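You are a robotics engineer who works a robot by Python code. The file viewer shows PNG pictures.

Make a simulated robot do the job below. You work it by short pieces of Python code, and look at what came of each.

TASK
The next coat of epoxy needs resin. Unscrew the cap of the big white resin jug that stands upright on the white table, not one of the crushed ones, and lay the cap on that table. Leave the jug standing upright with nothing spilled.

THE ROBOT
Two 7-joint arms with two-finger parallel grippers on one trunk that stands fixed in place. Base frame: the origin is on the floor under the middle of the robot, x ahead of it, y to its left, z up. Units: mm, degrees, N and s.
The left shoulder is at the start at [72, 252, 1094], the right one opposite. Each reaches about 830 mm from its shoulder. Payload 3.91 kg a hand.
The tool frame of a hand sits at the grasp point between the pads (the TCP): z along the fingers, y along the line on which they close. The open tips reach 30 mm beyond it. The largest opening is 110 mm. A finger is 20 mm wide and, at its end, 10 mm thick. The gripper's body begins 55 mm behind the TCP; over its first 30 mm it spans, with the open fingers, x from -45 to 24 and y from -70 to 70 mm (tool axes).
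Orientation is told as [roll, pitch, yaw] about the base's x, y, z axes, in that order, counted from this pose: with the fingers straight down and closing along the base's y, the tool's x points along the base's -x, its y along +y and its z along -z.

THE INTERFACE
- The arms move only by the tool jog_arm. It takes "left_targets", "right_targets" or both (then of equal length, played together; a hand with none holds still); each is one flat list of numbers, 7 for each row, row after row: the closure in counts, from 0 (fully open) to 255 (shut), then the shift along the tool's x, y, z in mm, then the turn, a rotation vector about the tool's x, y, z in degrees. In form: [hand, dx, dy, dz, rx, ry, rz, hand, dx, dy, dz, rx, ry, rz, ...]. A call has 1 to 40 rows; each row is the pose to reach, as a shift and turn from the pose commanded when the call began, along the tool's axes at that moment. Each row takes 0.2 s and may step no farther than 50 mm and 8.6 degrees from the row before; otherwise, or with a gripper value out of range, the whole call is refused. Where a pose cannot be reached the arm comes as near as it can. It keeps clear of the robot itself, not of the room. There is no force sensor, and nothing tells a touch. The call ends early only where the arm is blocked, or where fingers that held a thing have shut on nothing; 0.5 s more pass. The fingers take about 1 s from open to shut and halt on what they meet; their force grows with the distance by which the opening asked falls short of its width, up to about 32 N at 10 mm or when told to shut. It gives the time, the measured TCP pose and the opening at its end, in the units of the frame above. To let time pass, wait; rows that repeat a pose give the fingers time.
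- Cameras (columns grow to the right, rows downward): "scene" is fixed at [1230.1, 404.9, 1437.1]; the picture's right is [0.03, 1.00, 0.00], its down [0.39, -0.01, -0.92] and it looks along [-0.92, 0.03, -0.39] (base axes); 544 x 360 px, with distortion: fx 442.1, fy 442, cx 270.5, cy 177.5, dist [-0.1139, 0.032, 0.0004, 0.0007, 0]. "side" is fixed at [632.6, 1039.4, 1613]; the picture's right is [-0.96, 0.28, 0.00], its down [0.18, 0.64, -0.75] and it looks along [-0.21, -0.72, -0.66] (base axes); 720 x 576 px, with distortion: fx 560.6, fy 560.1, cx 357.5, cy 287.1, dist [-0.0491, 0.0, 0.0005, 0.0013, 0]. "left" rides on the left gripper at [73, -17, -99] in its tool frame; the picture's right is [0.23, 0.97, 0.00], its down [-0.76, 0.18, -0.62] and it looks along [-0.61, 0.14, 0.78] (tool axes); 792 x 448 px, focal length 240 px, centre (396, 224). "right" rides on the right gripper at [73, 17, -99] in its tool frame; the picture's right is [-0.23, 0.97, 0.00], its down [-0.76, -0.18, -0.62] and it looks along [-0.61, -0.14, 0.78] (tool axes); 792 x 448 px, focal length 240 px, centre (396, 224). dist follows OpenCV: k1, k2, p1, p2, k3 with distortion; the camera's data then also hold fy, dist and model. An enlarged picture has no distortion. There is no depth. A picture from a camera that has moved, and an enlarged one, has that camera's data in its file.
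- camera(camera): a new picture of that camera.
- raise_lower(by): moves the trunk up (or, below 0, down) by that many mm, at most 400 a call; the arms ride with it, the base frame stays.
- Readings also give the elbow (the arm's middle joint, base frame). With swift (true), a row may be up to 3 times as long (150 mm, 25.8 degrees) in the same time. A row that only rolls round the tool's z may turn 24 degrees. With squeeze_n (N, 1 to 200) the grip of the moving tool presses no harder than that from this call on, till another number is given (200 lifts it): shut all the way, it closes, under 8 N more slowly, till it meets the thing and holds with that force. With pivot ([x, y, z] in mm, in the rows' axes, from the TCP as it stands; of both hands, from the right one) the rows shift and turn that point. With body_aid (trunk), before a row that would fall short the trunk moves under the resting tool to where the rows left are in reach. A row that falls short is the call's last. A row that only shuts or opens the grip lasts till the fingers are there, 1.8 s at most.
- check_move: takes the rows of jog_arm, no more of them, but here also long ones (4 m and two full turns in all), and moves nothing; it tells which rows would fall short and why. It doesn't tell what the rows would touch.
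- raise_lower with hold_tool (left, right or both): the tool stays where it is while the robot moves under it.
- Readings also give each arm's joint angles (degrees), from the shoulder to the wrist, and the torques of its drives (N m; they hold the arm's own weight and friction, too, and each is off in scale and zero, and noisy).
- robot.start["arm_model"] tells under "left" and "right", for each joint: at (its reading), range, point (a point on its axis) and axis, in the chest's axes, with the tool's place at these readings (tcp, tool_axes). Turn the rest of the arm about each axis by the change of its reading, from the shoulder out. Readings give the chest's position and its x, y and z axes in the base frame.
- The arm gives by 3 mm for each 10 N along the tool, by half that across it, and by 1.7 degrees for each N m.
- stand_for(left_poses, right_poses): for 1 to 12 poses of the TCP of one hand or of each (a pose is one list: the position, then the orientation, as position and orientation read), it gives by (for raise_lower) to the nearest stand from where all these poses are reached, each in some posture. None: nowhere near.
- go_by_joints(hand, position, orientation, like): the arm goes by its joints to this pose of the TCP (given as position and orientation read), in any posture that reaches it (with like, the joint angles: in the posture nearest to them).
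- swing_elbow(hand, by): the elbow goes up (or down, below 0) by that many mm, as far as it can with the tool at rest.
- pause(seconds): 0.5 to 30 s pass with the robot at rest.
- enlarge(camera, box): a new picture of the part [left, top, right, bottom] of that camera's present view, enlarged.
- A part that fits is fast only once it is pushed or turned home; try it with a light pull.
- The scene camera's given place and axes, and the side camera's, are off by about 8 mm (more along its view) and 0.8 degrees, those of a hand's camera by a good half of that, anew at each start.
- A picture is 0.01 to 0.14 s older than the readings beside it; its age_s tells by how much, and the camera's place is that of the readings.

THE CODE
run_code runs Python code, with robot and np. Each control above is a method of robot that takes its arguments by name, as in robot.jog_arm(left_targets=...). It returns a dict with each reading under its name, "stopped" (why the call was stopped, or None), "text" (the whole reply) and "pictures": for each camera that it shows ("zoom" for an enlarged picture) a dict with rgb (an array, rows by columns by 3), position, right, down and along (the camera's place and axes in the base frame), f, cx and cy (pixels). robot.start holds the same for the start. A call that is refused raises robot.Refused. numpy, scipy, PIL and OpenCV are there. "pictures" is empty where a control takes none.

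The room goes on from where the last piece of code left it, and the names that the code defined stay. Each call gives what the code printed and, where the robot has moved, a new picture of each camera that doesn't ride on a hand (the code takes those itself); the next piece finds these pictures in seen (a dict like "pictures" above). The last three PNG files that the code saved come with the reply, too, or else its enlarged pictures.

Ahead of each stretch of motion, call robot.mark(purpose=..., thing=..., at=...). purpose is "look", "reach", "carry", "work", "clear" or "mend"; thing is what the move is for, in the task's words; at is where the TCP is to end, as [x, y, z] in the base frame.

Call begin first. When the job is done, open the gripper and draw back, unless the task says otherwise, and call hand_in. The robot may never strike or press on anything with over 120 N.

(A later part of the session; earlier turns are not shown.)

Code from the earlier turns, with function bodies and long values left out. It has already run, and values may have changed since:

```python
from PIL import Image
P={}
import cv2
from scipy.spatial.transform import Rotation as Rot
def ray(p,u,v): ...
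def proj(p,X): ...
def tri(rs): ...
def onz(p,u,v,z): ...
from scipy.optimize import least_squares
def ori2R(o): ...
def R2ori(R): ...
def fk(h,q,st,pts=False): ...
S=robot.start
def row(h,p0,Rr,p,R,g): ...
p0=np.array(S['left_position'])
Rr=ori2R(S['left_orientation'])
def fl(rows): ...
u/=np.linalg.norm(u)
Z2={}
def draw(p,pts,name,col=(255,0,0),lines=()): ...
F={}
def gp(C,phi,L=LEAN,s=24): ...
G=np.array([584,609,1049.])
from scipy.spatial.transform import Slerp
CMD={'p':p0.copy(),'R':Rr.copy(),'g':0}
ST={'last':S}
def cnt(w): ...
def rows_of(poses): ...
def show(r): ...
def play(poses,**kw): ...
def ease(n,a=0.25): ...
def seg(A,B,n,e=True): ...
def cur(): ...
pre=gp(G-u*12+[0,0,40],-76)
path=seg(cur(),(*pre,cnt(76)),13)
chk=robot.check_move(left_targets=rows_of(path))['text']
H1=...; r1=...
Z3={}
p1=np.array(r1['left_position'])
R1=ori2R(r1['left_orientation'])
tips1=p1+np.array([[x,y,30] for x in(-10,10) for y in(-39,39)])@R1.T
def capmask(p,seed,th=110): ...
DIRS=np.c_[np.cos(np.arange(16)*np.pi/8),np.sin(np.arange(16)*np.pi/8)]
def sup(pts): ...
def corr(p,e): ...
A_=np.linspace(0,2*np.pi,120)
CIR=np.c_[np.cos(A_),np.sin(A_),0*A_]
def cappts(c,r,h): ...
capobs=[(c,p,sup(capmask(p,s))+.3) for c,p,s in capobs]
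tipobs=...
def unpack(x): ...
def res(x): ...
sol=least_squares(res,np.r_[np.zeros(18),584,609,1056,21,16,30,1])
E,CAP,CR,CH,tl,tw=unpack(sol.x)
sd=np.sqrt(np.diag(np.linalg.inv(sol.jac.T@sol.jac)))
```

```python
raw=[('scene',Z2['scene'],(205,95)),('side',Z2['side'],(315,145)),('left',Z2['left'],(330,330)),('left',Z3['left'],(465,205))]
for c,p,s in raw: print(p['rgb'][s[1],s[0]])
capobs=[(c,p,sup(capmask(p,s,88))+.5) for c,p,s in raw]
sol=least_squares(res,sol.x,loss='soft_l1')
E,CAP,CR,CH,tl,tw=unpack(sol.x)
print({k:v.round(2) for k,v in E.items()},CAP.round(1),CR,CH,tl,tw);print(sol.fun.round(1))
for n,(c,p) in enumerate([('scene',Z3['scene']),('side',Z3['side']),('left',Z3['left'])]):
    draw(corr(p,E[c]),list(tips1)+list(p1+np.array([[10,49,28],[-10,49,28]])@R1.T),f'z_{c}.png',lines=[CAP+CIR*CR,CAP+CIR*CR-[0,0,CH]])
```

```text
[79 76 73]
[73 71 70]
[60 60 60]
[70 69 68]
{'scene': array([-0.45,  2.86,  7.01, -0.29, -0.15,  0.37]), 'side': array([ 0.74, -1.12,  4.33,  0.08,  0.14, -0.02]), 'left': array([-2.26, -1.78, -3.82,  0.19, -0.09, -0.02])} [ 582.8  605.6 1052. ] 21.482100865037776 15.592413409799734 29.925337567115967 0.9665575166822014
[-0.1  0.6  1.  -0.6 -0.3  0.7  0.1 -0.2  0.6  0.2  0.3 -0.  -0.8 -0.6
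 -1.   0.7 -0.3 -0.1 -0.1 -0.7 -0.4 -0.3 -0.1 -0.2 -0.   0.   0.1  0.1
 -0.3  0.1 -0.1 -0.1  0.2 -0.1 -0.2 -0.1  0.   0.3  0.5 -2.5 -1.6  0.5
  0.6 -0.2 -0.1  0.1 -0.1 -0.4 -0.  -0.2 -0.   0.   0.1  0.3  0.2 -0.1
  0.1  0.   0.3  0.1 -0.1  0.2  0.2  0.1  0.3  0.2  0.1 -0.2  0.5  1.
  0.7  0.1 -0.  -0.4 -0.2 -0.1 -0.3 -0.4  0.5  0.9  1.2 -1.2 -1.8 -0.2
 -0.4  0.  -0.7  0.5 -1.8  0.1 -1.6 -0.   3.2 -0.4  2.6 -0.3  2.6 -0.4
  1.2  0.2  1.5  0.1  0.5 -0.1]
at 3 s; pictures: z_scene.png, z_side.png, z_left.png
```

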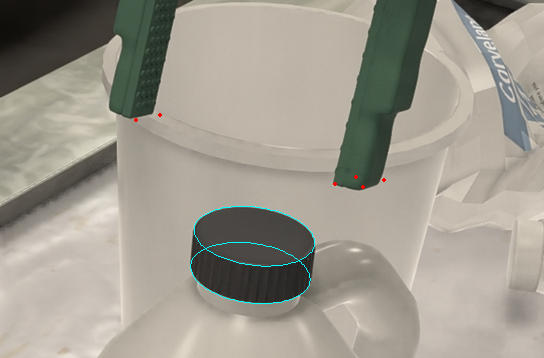

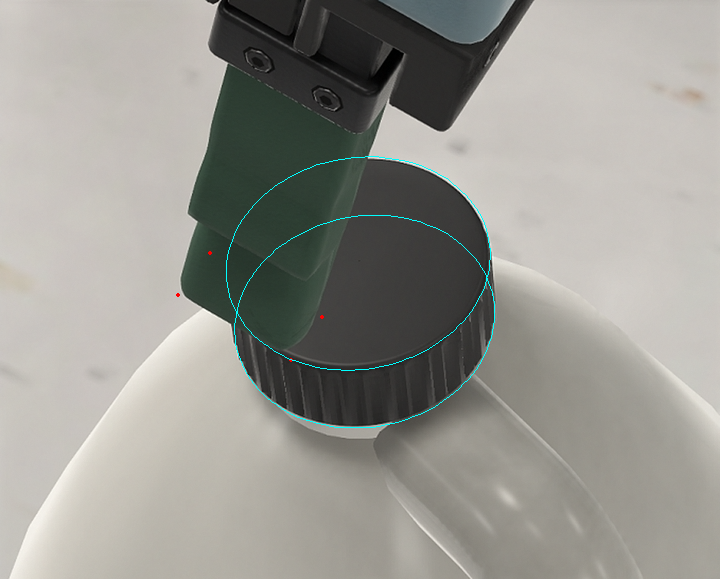

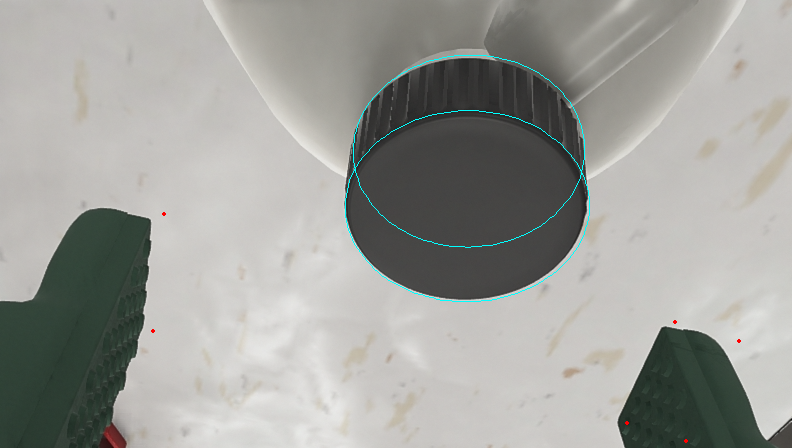

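```python
G=np.array([584,606.5,1046.3])
path=seg(cur(),(*gp(G,-80),cnt(62)),5)
chk=robot.check_move(left_targets=rows_of(path))['text'];print(chk)
def looks(sb=[325,200,440,276],db=[230,365,370,480],lb=[300,150,495,260]):
    Zs={}
    for c,b in [('scene',sb),('side',db),('left',lb)]:
        Zs[c]=robot.enlarge(camera=c,box=b)['pictures']['zoom']; Image.fromarray(Zs[c]['rgb']).save(f'z_{c}.png')
    return Zs
if chk.startswith('every'):
    robot.mark(purpose='reach',thing='cap of the resin jug',at=[float(v) for v in path[-1][0]])
    r2=play(path); Z4=looks()
```

```text
every row is in reach
t 4.4 stopped None pos [578.8, 612.3, 1067.7] ori [-0.2, -15.9, -44.6] open 63.7
  cmd [ 579.3  611.2 1069.4] [  0. -16. -45.] q [-28.6, 132.0, 41.1, 27.2, 135.9, -92.7, -71.1] tau [16.51, 6.73, 3.61, -3.17, 0.06, 0.27, -0.09] chest [54.0, 1.0, 1103.9]
at 4 s; pictures: scene, side, z_scene.png, z_side.png, z_left.png
```

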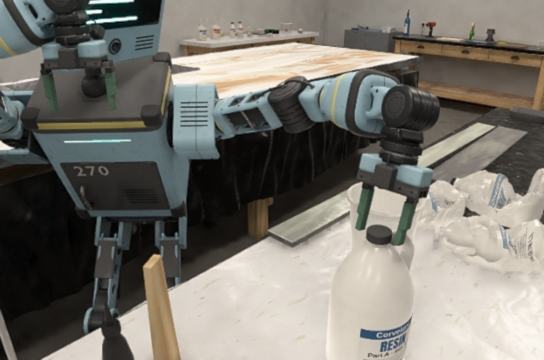

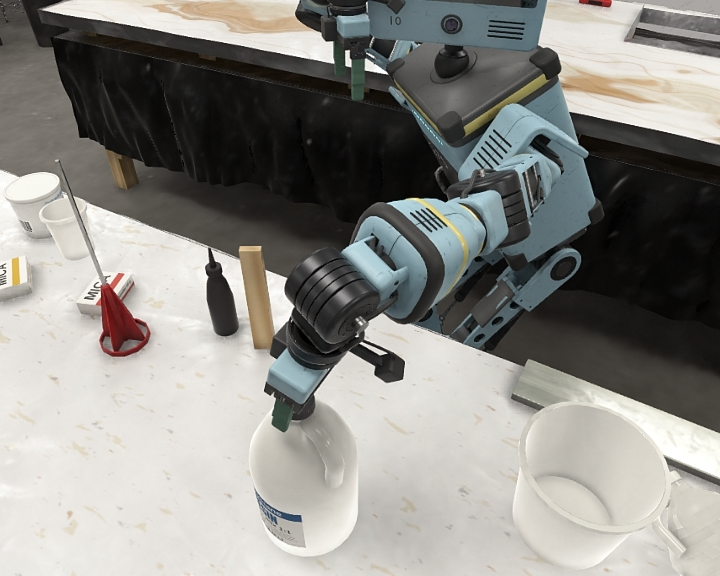

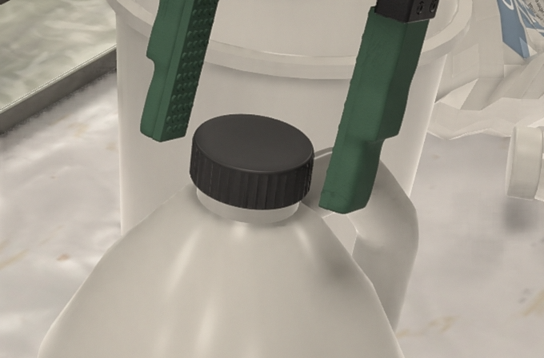

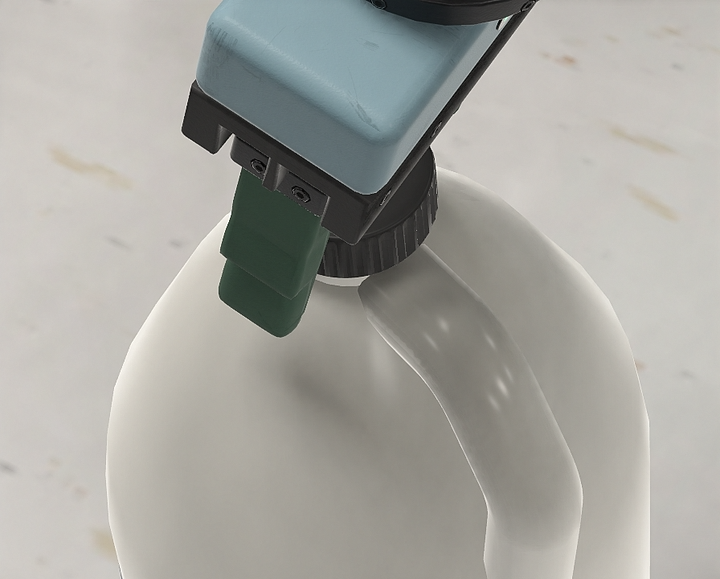

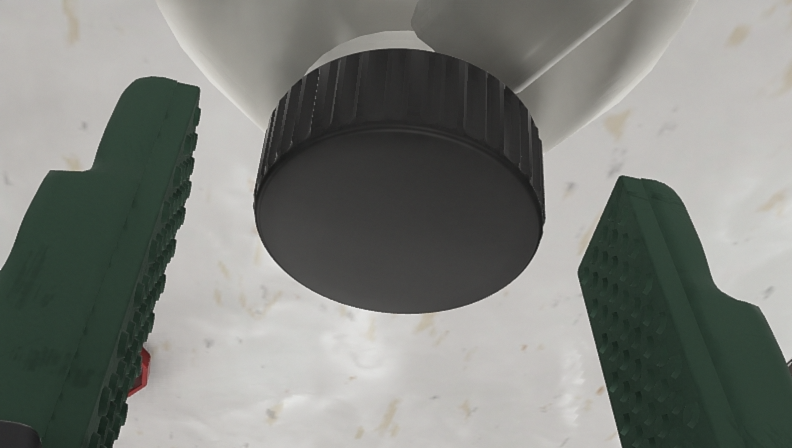

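```python
al=np.array([-0.6063,0.1418,0.7825]);ri=np.array([0.2280,0.9737,0]);al/=np.linalg.norm(al);ri-=al*(ri@al);ri/=np.linalg.norm(ri)
def tcam(p):
    return {'position':np.array([73.,-17,-99]),'right':ri,'down':np.cross(al,ri),'along':al,'f':p['f'],'cx':p['cx'],'cy':p['cy'],'rgb':p['rgb']}
TO=[(F['a'],(10,-55),(521,113)),(F['a'],(-10,-55),(520,293)),(F['b'],(10,55),(309,94)),(F['b'],(-10,55),(227,243)),
(Z3['left'],(10,-39),(151,218)),(Z3['left'],(10,39),(664,325)),(Z3['left'],(-10,39),(617,423)),
(Z4['left'],(10,-31.85),(201,86)),(Z4['left'],(10,31.85),(621,174)),(Z4['left'],(-10,31.85),(577,273))]
def rs_(x):
    o=list(x[:6]/(np.array([5,5,7,.5,.5,.5])*.55))+[(x[6]-1)/.05,x[7]/.7]
    for p,(a,b),uv in TO: o+=list((proj(corr(tcam(p),x[:6]),[a*x[6],b+np.sign(b)*x[7],30])[0]-uv)/2)
    return o
s2=least_squares(rs_,np.r_[np.zeros(6),1,0]);ET=s2.x[:6];print(s2.x.round(2),s2.fun.round(1))
def cap_in_tool(p,R,seed,r=21.4,h=15.6):
    s=sup(capmask(p,seed,88))+.5;cam=corr(tcam(p),ET)
    f=lambda c:(sup(proj(cam,c+cappts(np.zeros(3),r,h)@R))-s)/2
    so=least_squares(f,[0,0,20.],loss='soft_l1');return so.x,np.abs(so.fun).mean()
for r_ in (20.5,21,21.4):
    c,e=cap_in_tool(Z4['left'],CMD['R'],(400,220),r_);print(r_,c.round(1),round(e,2),(CMD['p']+CMD['R']@c).round(1))
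p2=np.array(r2['left_position']);R2=ori2R(r2['left_orientation'])
print(proj(corr(Z4['scene'],E['scene']),p2+np.array([[x,y,30] for x in(-10,10) for y in(-31.85,31.85)])@R2.T))
```

```text
[-1.72 -3.29 -5.15  0.09 -0.08 -0.07  0.97  0.6 ] [-0.6 -1.2 -1.3  0.3 -0.3 -0.3 -0.5  0.9  0.1 -0.4 -0.4  0.7  0.3  0.4
  0.2 -0.   0.5 -0.2 -0.4  0.1  0.  -0.5  0.2 -0.1 -0.5 -0.  -0.1 -0.5]
20.5 [ 5.  -1.5 10.3] 2.45 [ 576.9  611.5 1058.1]
21 [ 3.4 -1.  12.7] 2.52 [ 578.7  610.3 1056.2]
21.4 [ 2.2 -0.7 14.7] 2.57 [ 580.2  609.3 1054.6]
[[165.59312336 148.97871964]
 [319.77253088 211.23204931]
 [191.87397342 142.38386556]
 [344.32274397 203.00496138]]
at 4 s; pictures: none, as the robot has not moved
```

```python
p=Z4['left'];cam=corr(tcam(p),ET)
s=sup(capmask(p,(400,220),88))+.5
c,e=cap_in_tool(p,CMD['R'],(400,220))
print((sup(proj(cam,c+cappts(np.zeros(3),21.4,15.6)@CMD['R']))-s).round(1))
def cap_in_tool(p,R,seed,r=21.4,h=15.6):
    s=sup(capmask(p,seed,88))+.5;cam=corr(tcam(p),ET)
    f=lambda c:(sup(proj(cam,c+cappts(np.zeros(3),r,h)@R))-s)/1.5
    so=least_squares(f,[0,0,20.],loss='soft_l1');so=least_squares(f,so.x,loss='cauchy');return so.x,np.median(np.abs(so.fun))
for r_ in (21,21.4,21.8,22.2):
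    c,e=cap_in_tool(p,CMD['R'],(400,220),r_,r_*.73);print(r_,c.round(1),round(e,2),(CMD['p']+CMD['R']@c).round(1))
print('expected',CMD['R'].T@([584,606.5,1051.5]-CMD['p']))
# scene: cap relative to finger tips
sc=corr(Z4['scene'],E['scene'])
for r_ in (21,21.4,21.8,22.2):
    c,e=cap_in_tool(p,CMD['R'],(400,220),r_,r_*.73);print(r_,proj(sc,p2+R2@c)-proj(sc,CAP))
c,e=cap_in_tool(p,CMD['R'],(400,220))
draw(cam,[[x,y,30] for x in(-10,10) for y in(-31.85,31.85)],'z_left.png',lines=[c+(CIR*21.4)@CMD['R'],c+(CIR*21.4-[0,0,15.6])@CMD['R']])
t2=p2+np.array([[x,y,30] for x in(-10,10) for y in(-42.4,-32.4,32.4,42.4)])@R2.T
for k in('scene','side'):
    q=corr(Z4[k],E[k]);q['rgb']=cv2.resize(q['rgb'],None,fx=2,fy=2);q['f']*=2;q['cx']*=2;q['cy']*=2
    draw(q,t2,f'z_{k}.png',lines=[CAP+CIR*CR,CAP+CIR*CR-[0,0,CH]])
```

```text
[  8.3   7.6   3.7   0.1  -2.1  -2.8  -2.5  -0.5   0.2   2.5   7.    9.7
  -4.2 -18.6 -11.3  -1.4]
21 [ 0.5 -0.9 15.9] 0.43 [ 581.5  607.8 1054. ]
21.4 [-1.  -0.5 18.1] 0.43 [ 583.2  606.6 1052.2]
21.8 [-2.5 -0.1 20.4] 0.43 [ 584.9  605.4 1050.5]
22.2 [-4.   0.2 22.6] 0.43 [ 586.6  604.2 1048.7]
expected [-1.43331425e+00 -9.73352509e-16  1.90014392e+01]
21 [[ 7.70889374 -3.47448389]]
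21.4 [[5.27583277 3.11493893]]
21.8 [[2.83680431 9.72046054]]
22.2 [[ 0.39178671 16.34213727]]
at 4 s; pictures: z_left.png, z_scene.png, z_side.png
```

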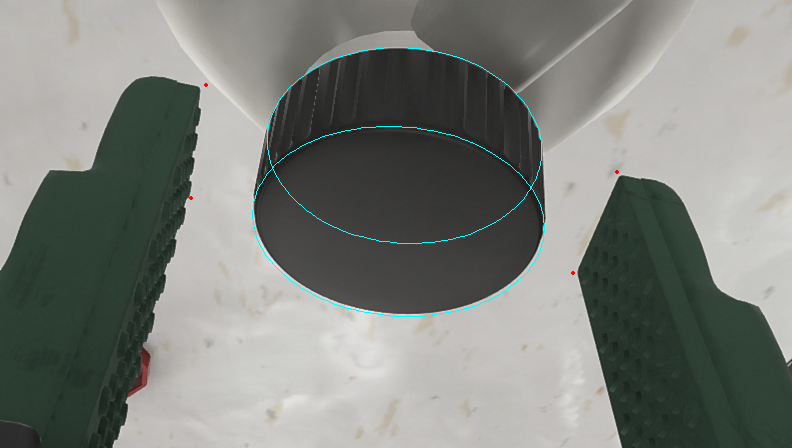

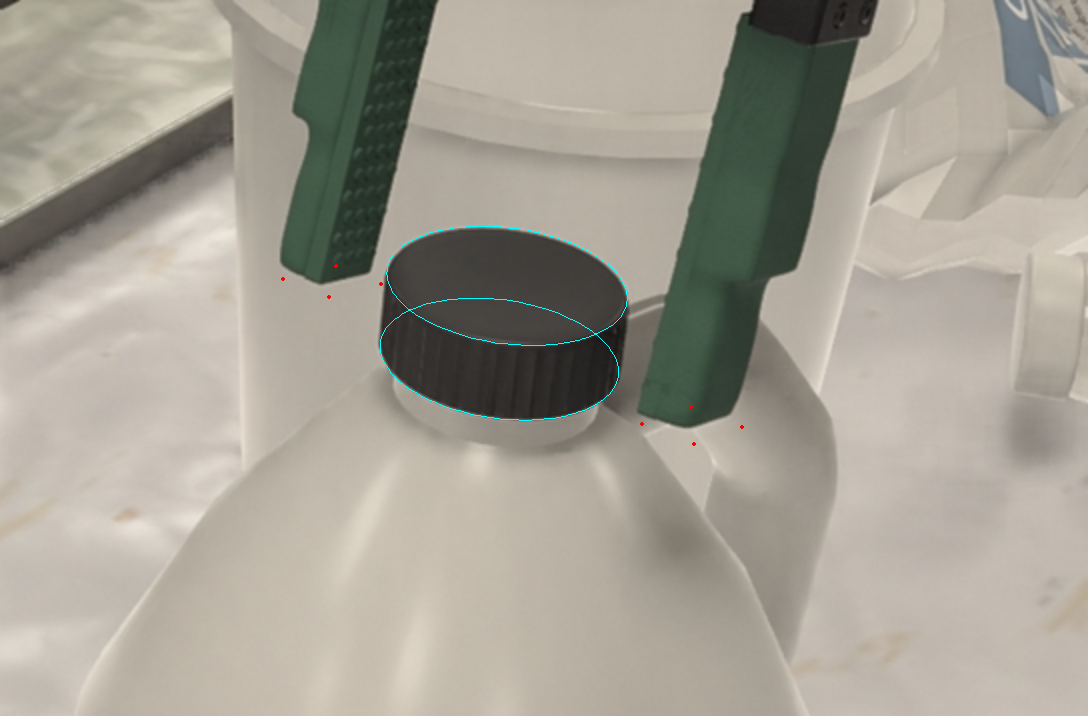

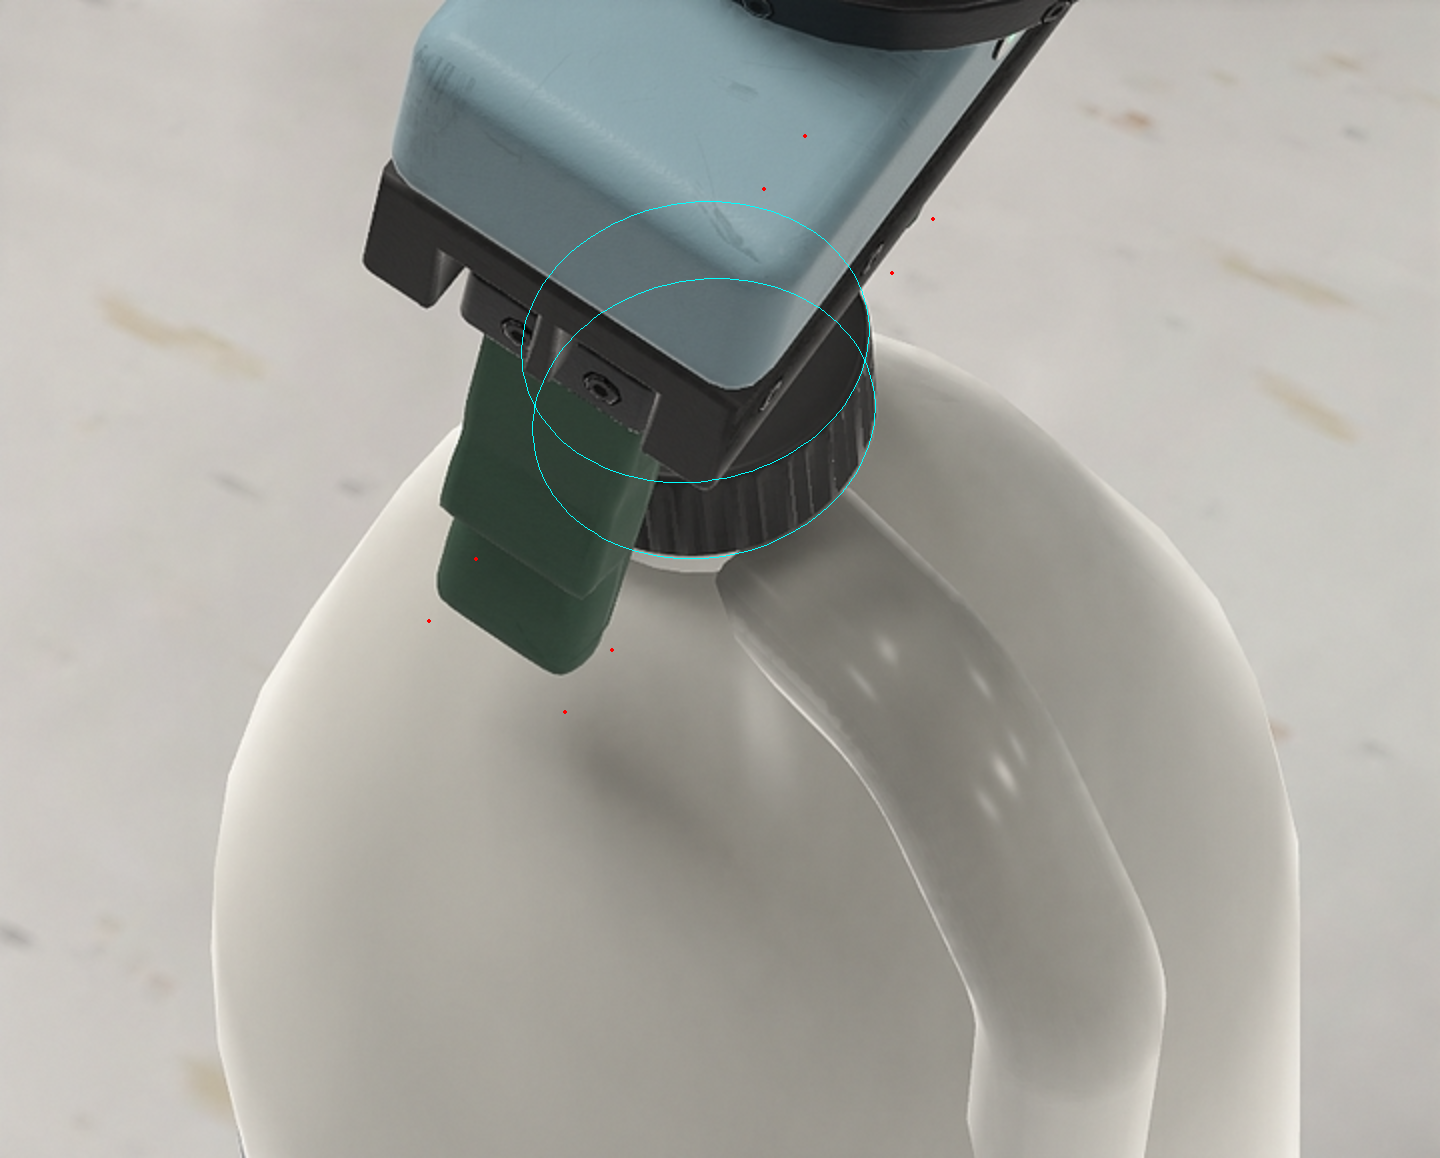

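```python
robot.mark(purpose='work',thing='cap of the resin jug',at=[float(v) for v in gp(G-[0,0,5],-58)[0]])
r3=play([(CMD['p'],CMD['R'],255.)])
Z5=looks()
path=[(*gp(G-[0,0,5],ph),255.) for ph in (-80,-76,-70,-63,-58)]
r4=play(path); Z6=looks()
```

```text
t 5.8 stopped None pos [578.4, 612.1, 1067.8] ori [-0.2, -15.9, -44.6] open 42.4
  cmd [ 579.3  611.2 1069.4] [  0. -16. -45.] q [-28.5, 131.9, 41.1, 27.4, 135.9, -92.6, -70.9] tau [15.89, 7.69, 3.75, -3.77, 0.13, 0.26, -0.18] chest [54.0, 1.0, 1103.9]
t 7.2 stopped None pos [576.3, 608.6, 1069.0] ori [-0.3, -16.0, -23.3] open 42.4
  cmd [ 577.9  609.1 1064.4] [ -0. -16. -23.] q [-18.8, 126.8, 36.0, 44.6, 130.5, -82.3, -42.5] tau [10.64, 7.86, 3.95, -1.74, 0.1, 0.72, 0.02] chest [52.5, 0.3, 1103.6]
at 7 s; pictures: scene, side, z_scene.png, z_side.png, z_left.png
```

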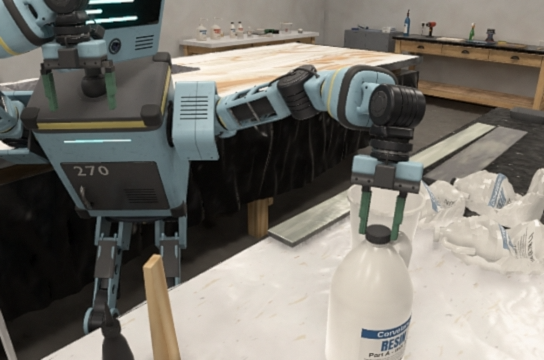

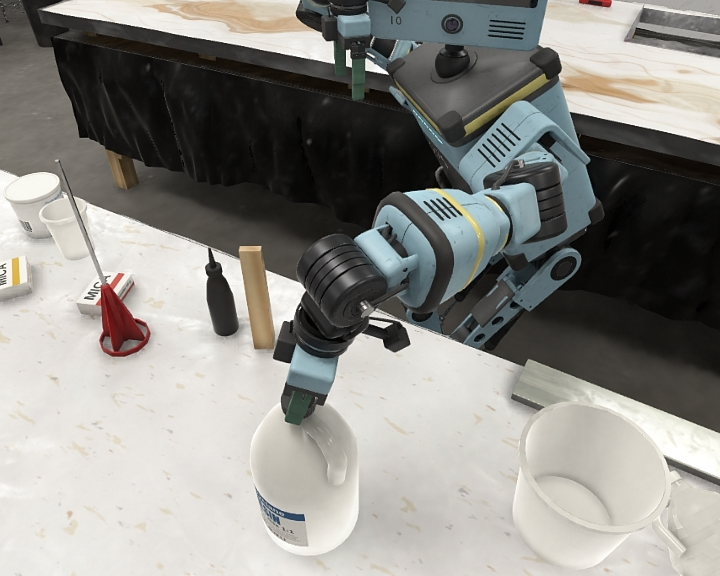

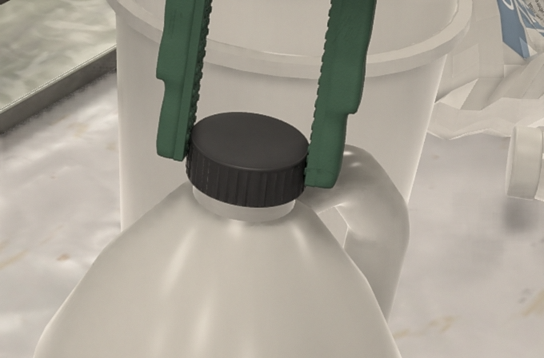

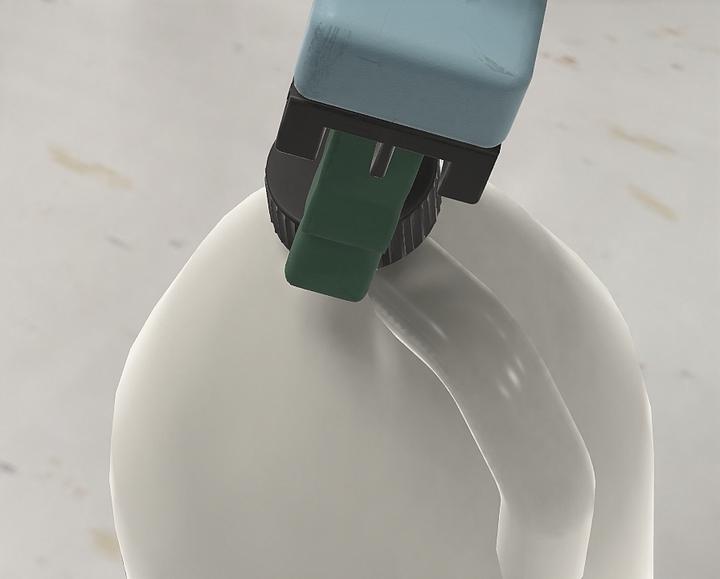

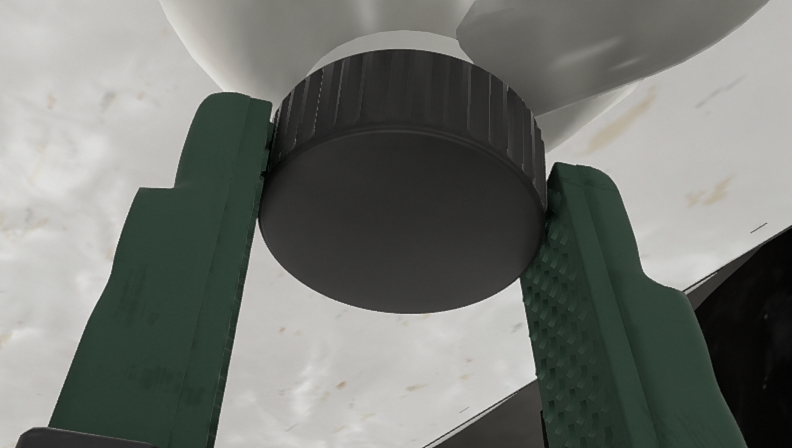

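```python
def arc(ph0,ph1,z0,z1,g,zf=None):
    n=int(np.ceil(abs(ph1-ph0)/8.4))+2
    ts=np.clip(ease(n,2/n),0,1)
    return [(*gp(G+[0,0,(z0+(z1-z0)*t) if zf is None else zf(t)],ph0+(ph1-ph0)*t),g) for t in ts]
path=arc(-58,80,-5,1,255.,zf=lambda t:np.interp(t,[0,.15,1],[-5,-.5,1.0]))
chk=robot.check_move(left_targets=rows_of(path))['text'];print(chk)
if chk.startswith('every'):
    robot.mark(purpose='work',thing='cap of the resin jug',at=[float(v) for v in path[-1][0]])
    r5=play(path); Z7=looks()
```

```text
every row is in reach
t 11.2 stopped None pos [585.4, 601.1, 1071.2] ori [-0.7, -15.7, 115.2] open 42.4
  cmd [ 586.8  600.5 1070.4] [  0. -16. 115.] q [-28.2, 144.4, 25.3, 30.2, 124.4, -93.4, 95.0] tau [17.73, 5.06, 2.33, -5.25, -0.74, 0.5, -0.19] chest [54.0, -1.4, 1104.2]
at 11 s; pictures: scene, side, z_scene.png, z_side.png, z_left.png
```

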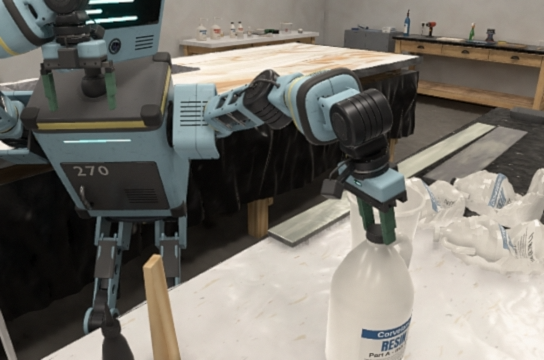

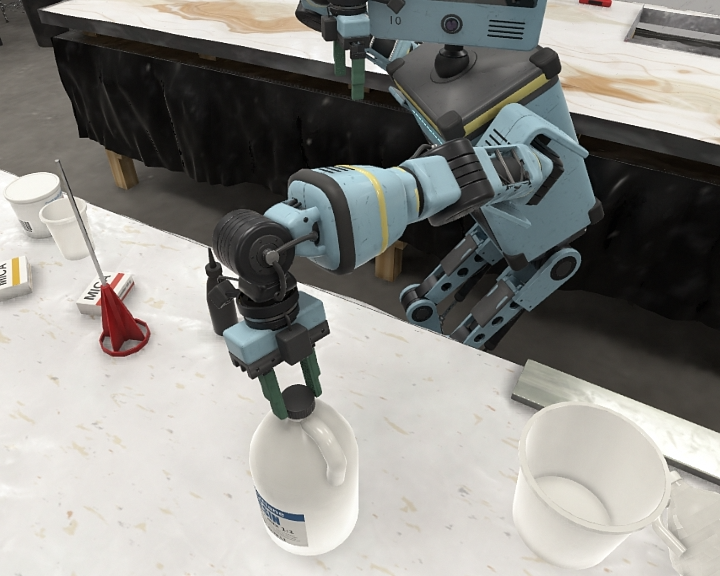

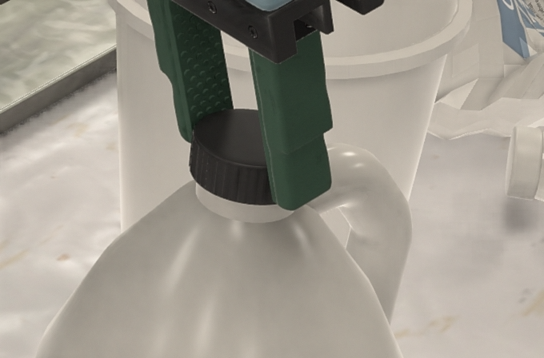

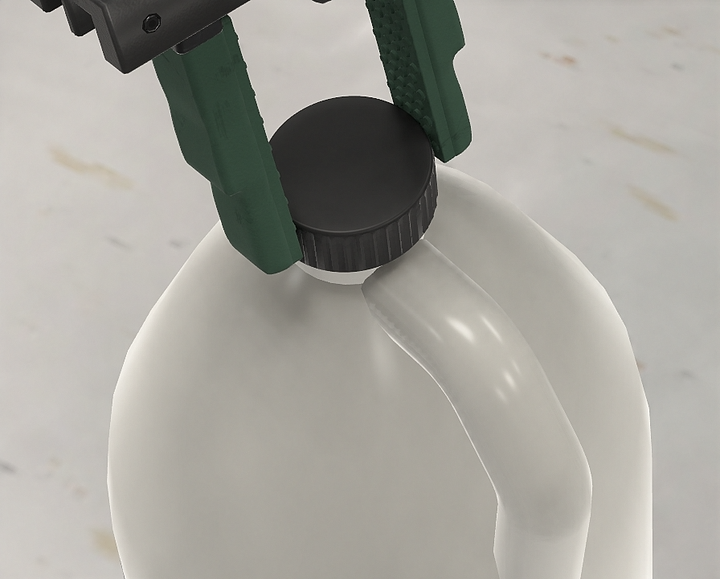

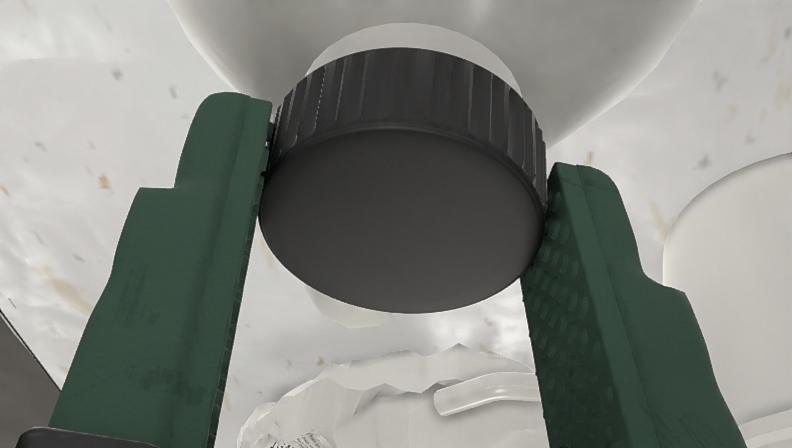

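```python
G=np.array([583.6,606.0,1046.3])
path=[(CMD['p'],CMD['R'],cnt(58))]+arc(80,-80,1,1.4,cnt(58))
chk=robot.check_move(left_targets=rows_of(path))['text'];print(chk)
if chk.startswith('every'):
    robot.mark(purpose='work',thing='cap of the resin jug',at=[float(v) for v in path[-1][0]])
    r6=play(path); Z8=looks()
    print(cap_in_tool(Z8['left'],CMD['R'],(400,220)))
```

```text
every row is in reach
t 16.5 stopped None pos [578.0, 612.4, 1071.1] ori [-0.2, -16.2, -44.9] open 57.5
  cmd [ 578.9  610.7 1070.8] [  0. -16. -45.] q [-29.9, 130.2, 50.3, 28.3, 128.1, -93.8, -69.4] tau [15.59, 7.15, 4.26, -2.57, 0.25, 0.06, -0.17] chest [54.4, -1.0, 1104.2]
(array([-0.67190025, -1.13529166, 18.38498968]), np.float64(0.5228858717130056))
at 16 s; pictures: scene, side, z_scene.png, z_side.png, z_left.png
```

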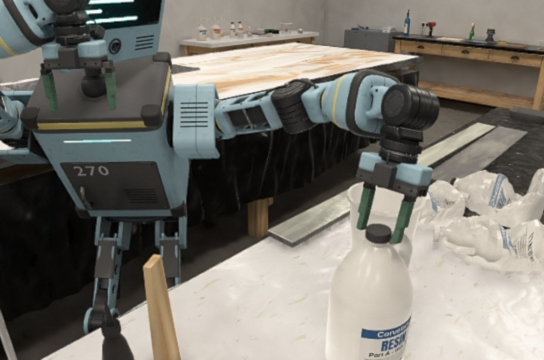

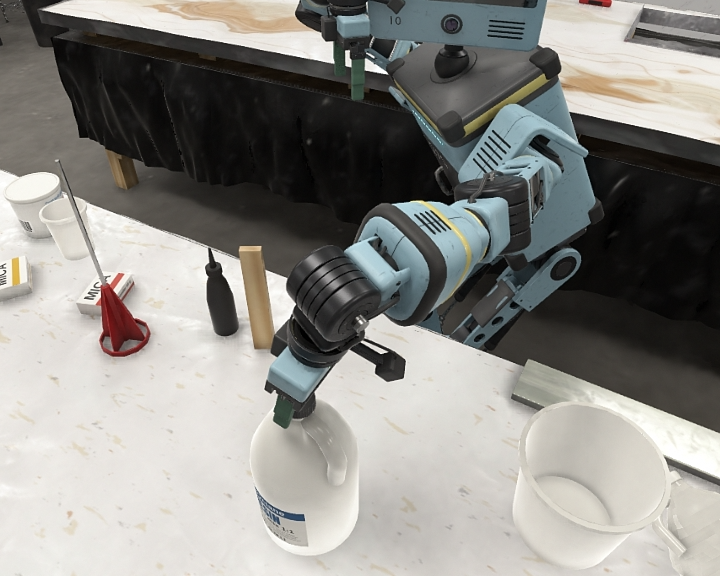

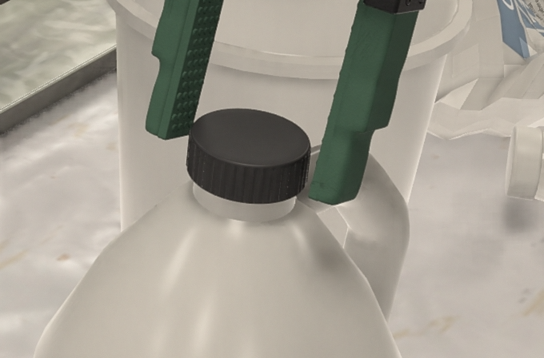

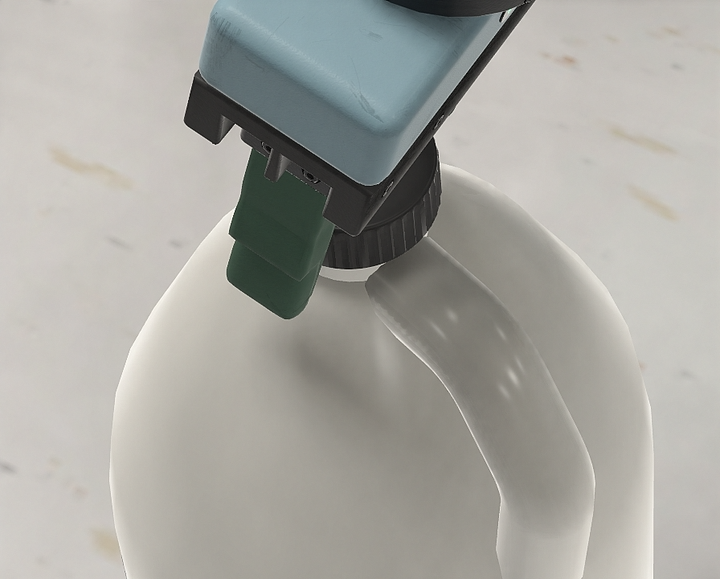

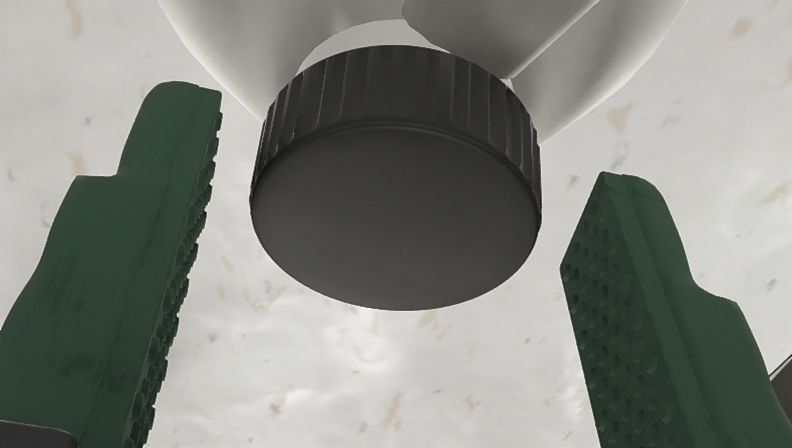

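```python
G=np.array([583.1,605.5,1046.3])
path=[(CMD['p'],CMD['R'],255.)]+arc(-80,80,0,0,255.,zf=lambda t:np.interp(t,[0,.85,1],[1.4,2.8,6.0]))
chk=robot.check_move(left_targets=rows_of(path))['text'];print(chk)
if chk.startswith('every'):
    robot.mark(purpose='work',thing='cap of the resin jug',at=[float(v) for v in path[-1][0]])
    r7=play(path); Z9=looks()
    print(cap_in_tool(Z9['left'],CMD['R'],(400,220)))
```

```text
every row is in reach
t 21.7 stopped None pos [584.1, 598.8, 1075.8] ori [0.1, -16.1, 115.1] open 42.9
  cmd [ 585.9  599.5 1075.4] [  0. -16. 115.] q [-29.0, 145.0, 26.7, 28.2, 123.4, -95.4, 94.4] tau [17.77, 6.51, 3.44, -4.76, 0.23, -0.24, -0.1] chest [54.8, 1.0, 1101.8]
(array([-0.52460085, -0.13914503, 17.19050832]), np.float64(0.6626187455832966))
at 22 s; pictures: scene, side, z_scene.png, z_side.png, z_left.png
```

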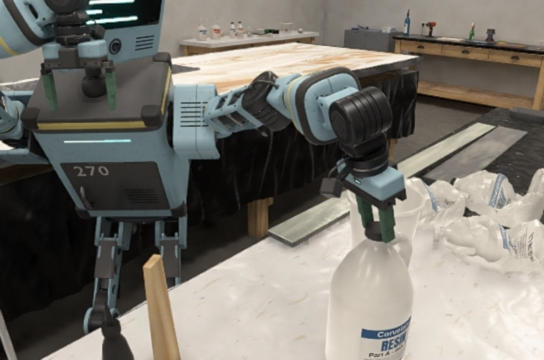

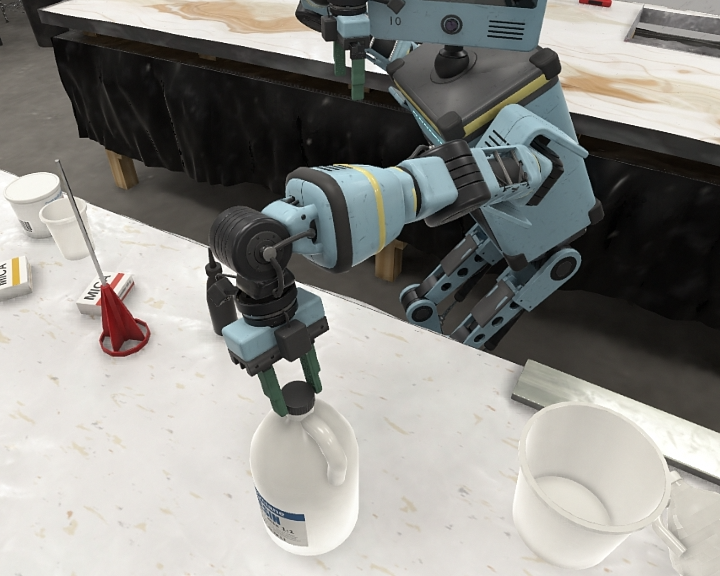

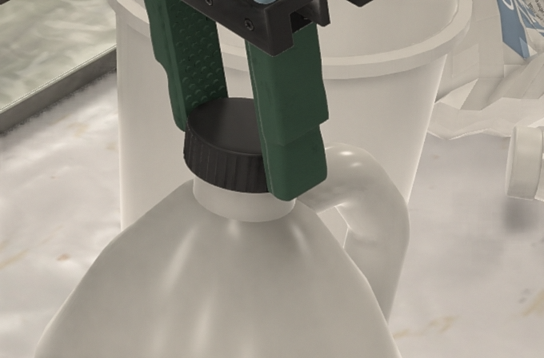

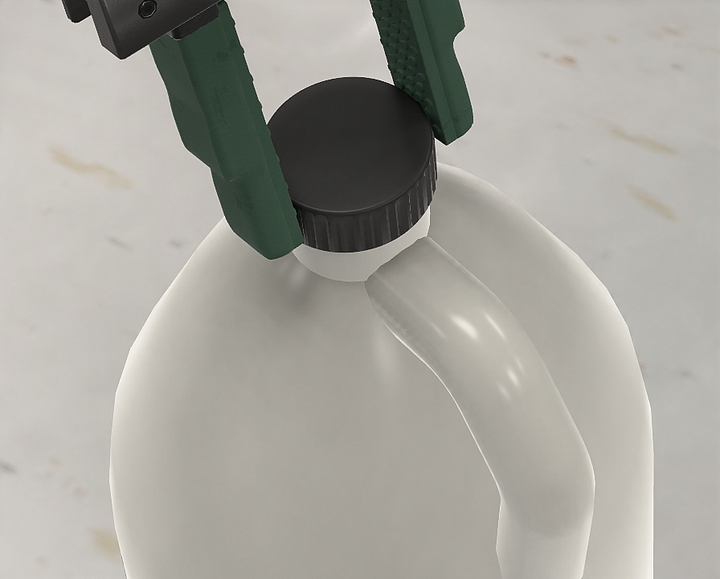

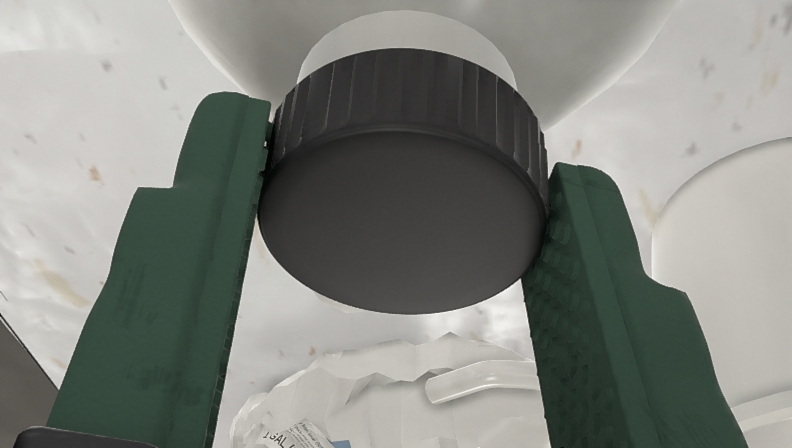

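```python
def ortho(p,cx,cy,z,half=90,stp=1.5):
    xs=np.arange(-half,half,stp);X,Y=np.meshgrid(cx+xs,cy+xs)
    uv=proj(p,np.c_[X.ravel(),Y.ravel(),np.full(X.size,z)]).astype(np.float32)-.5
    return cv2.remap(p['rgb'],uv[:,0].reshape(X.shape),uv[:,1].reshape(X.shape),cv2.INTER_LINEAR).astype(np.float32)
def feat(o):
    g=o[...,0]-o[...,2];g=cv2.GaussianBlur(g,(0,0),1.2)-cv2.GaussianBlur(g,(0,0),8);return (g-g.mean())/g.std()
cs={k:corr(P[k],E[k]) for k in E}
for cx,cy in [(420,450),(480,380),(400,350),(380,550),(750,450)]:
    out=[]
    for a,b in [('side','left'),('side','scene'),('left','scene')]:
        sc=[(float((feat(ortho(cs[a],cx,cy,z))*feat(ortho(cs[b],cx,cy,z))).mean()),z) for z in range(725,790)]
        out.append((round(max(sc)[0],2),max(sc)[1]))
    print(cx,cy,out)
H2=robot.camera(camera='left')['pictures']['left'];Image.fromarray(H2['rgb']).save('l.png')
ZS=robot.enlarge(camera='side',box=[220,290,320,370])['pictures']['zoom'];Image.fromarray(ZS['rgb']).save('zs.png')
a=cv2.resize(H1['rgb'][115:175,220:290],None,fx=8,fy=8,interpolation=cv2.INTER_CUBIC);b=cv2.resize(P['left']['rgb'][120:180,240:310],None,fx=8,fy=8,interpolation=cv2.INTER_CUBIC)
Image.fromarray(np.hstack([a,b])).save('st.png')
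```

```text
420 450 [(0.67, 763), (0.8, 759), (0.58, 762)]
480 380 [(0.48, 762), (0.55, 759), (0.43, 762)]
400 350 [(0.85, 762), (0.82, 760), (0.7, 762)]
380 550 [(0.7, 763), (0.56, 759), (0.29, 762)]
code21:7: RuntimeWarning: invalid value encountered in divide
  g=o[...,0]-o[...,2];g=cv2.GaussianBlur(g,(0,0),1.2)-cv2.GaussianBlur(g,(0,0),8);return (g-g.mean())/g.std()
750 450 [(0.69, 762), (nan, 725), (nan, 725)]
at 22 s; pictures: l.png, zs.png, st.png
```

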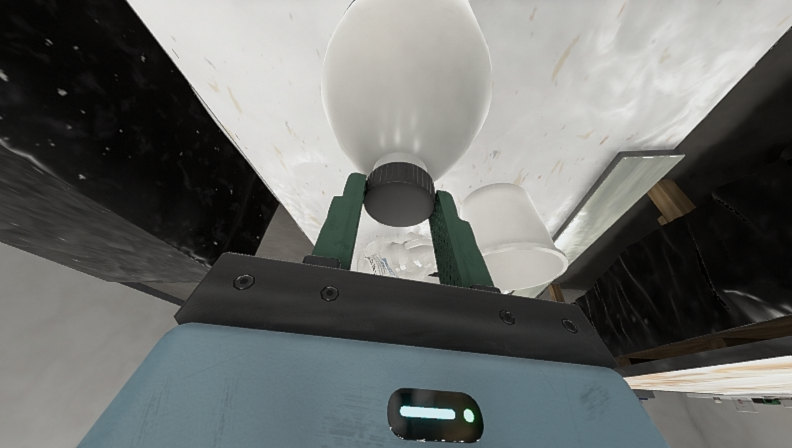

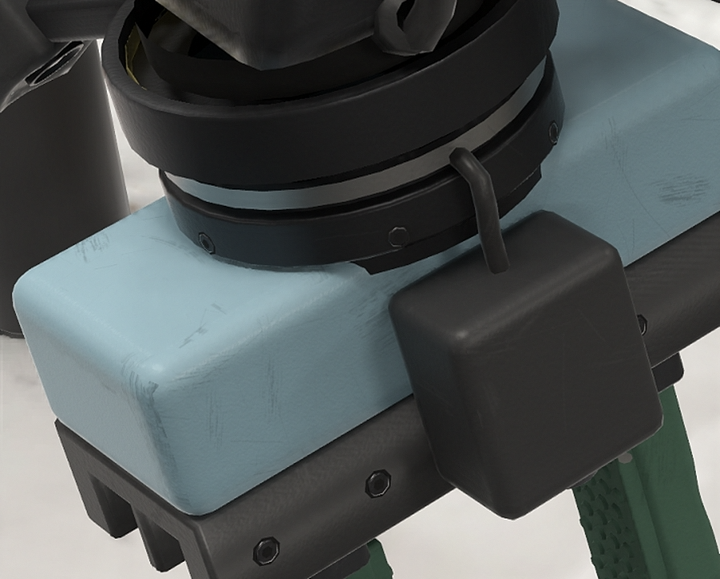

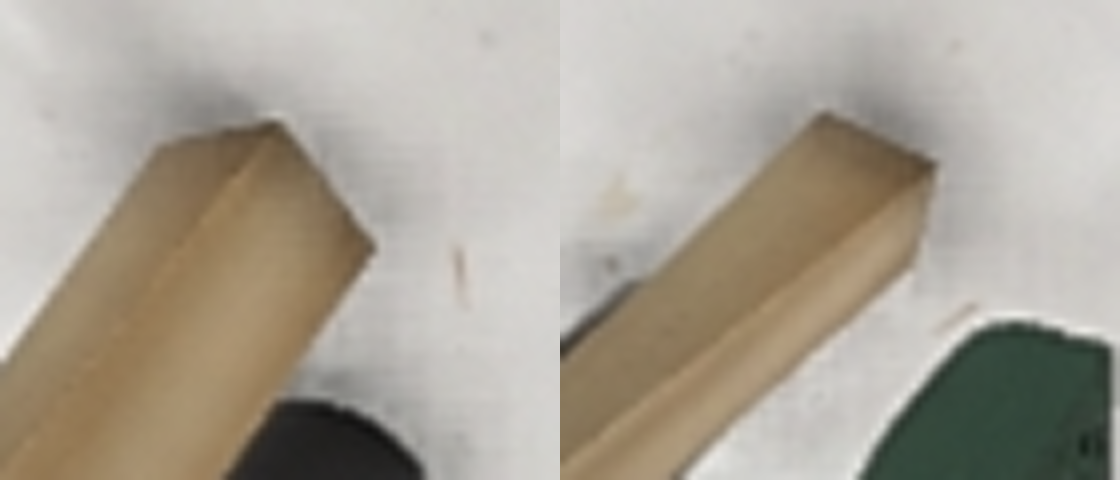

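```python
from scipy.interpolate import BSpline
DEST=np.array([430,450,770.])
path=seg(cur(),(*gp(G+[0,0,31],80),255.),4)
chk=robot.check_move(left_targets=rows_of(path))['text'];print(chk)
if chk.startswith('every'):
    robot.mark(purpose='carry',thing='cap of the resin jug',at=[float(v) for v in gp(DEST,60)[0]])
    r8=play(path); Z10=looks(sb=[325,190,440,266],db=[230,350,370,465])
```

```text
every row is in reach
t 23.0 stopped None pos [584.0, 601.0, 1100.3] ori [0.2, -16.1, 114.9] open 43.3
  cmd [ 585.9  599.5 1100.4] [  0. -16. 115.] q [-36.2, 146.7, 54.8, 13.2, 98.9, -104.4, 87.9] tau [19.31, 4.12, 1.59, -2.97, -0.19, 0.2, -0.13] chest [54.7, 0.6, 1102.1]
at 23 s; pictures: scene, side, z_scene.png, z_side.png, z_left.png
```

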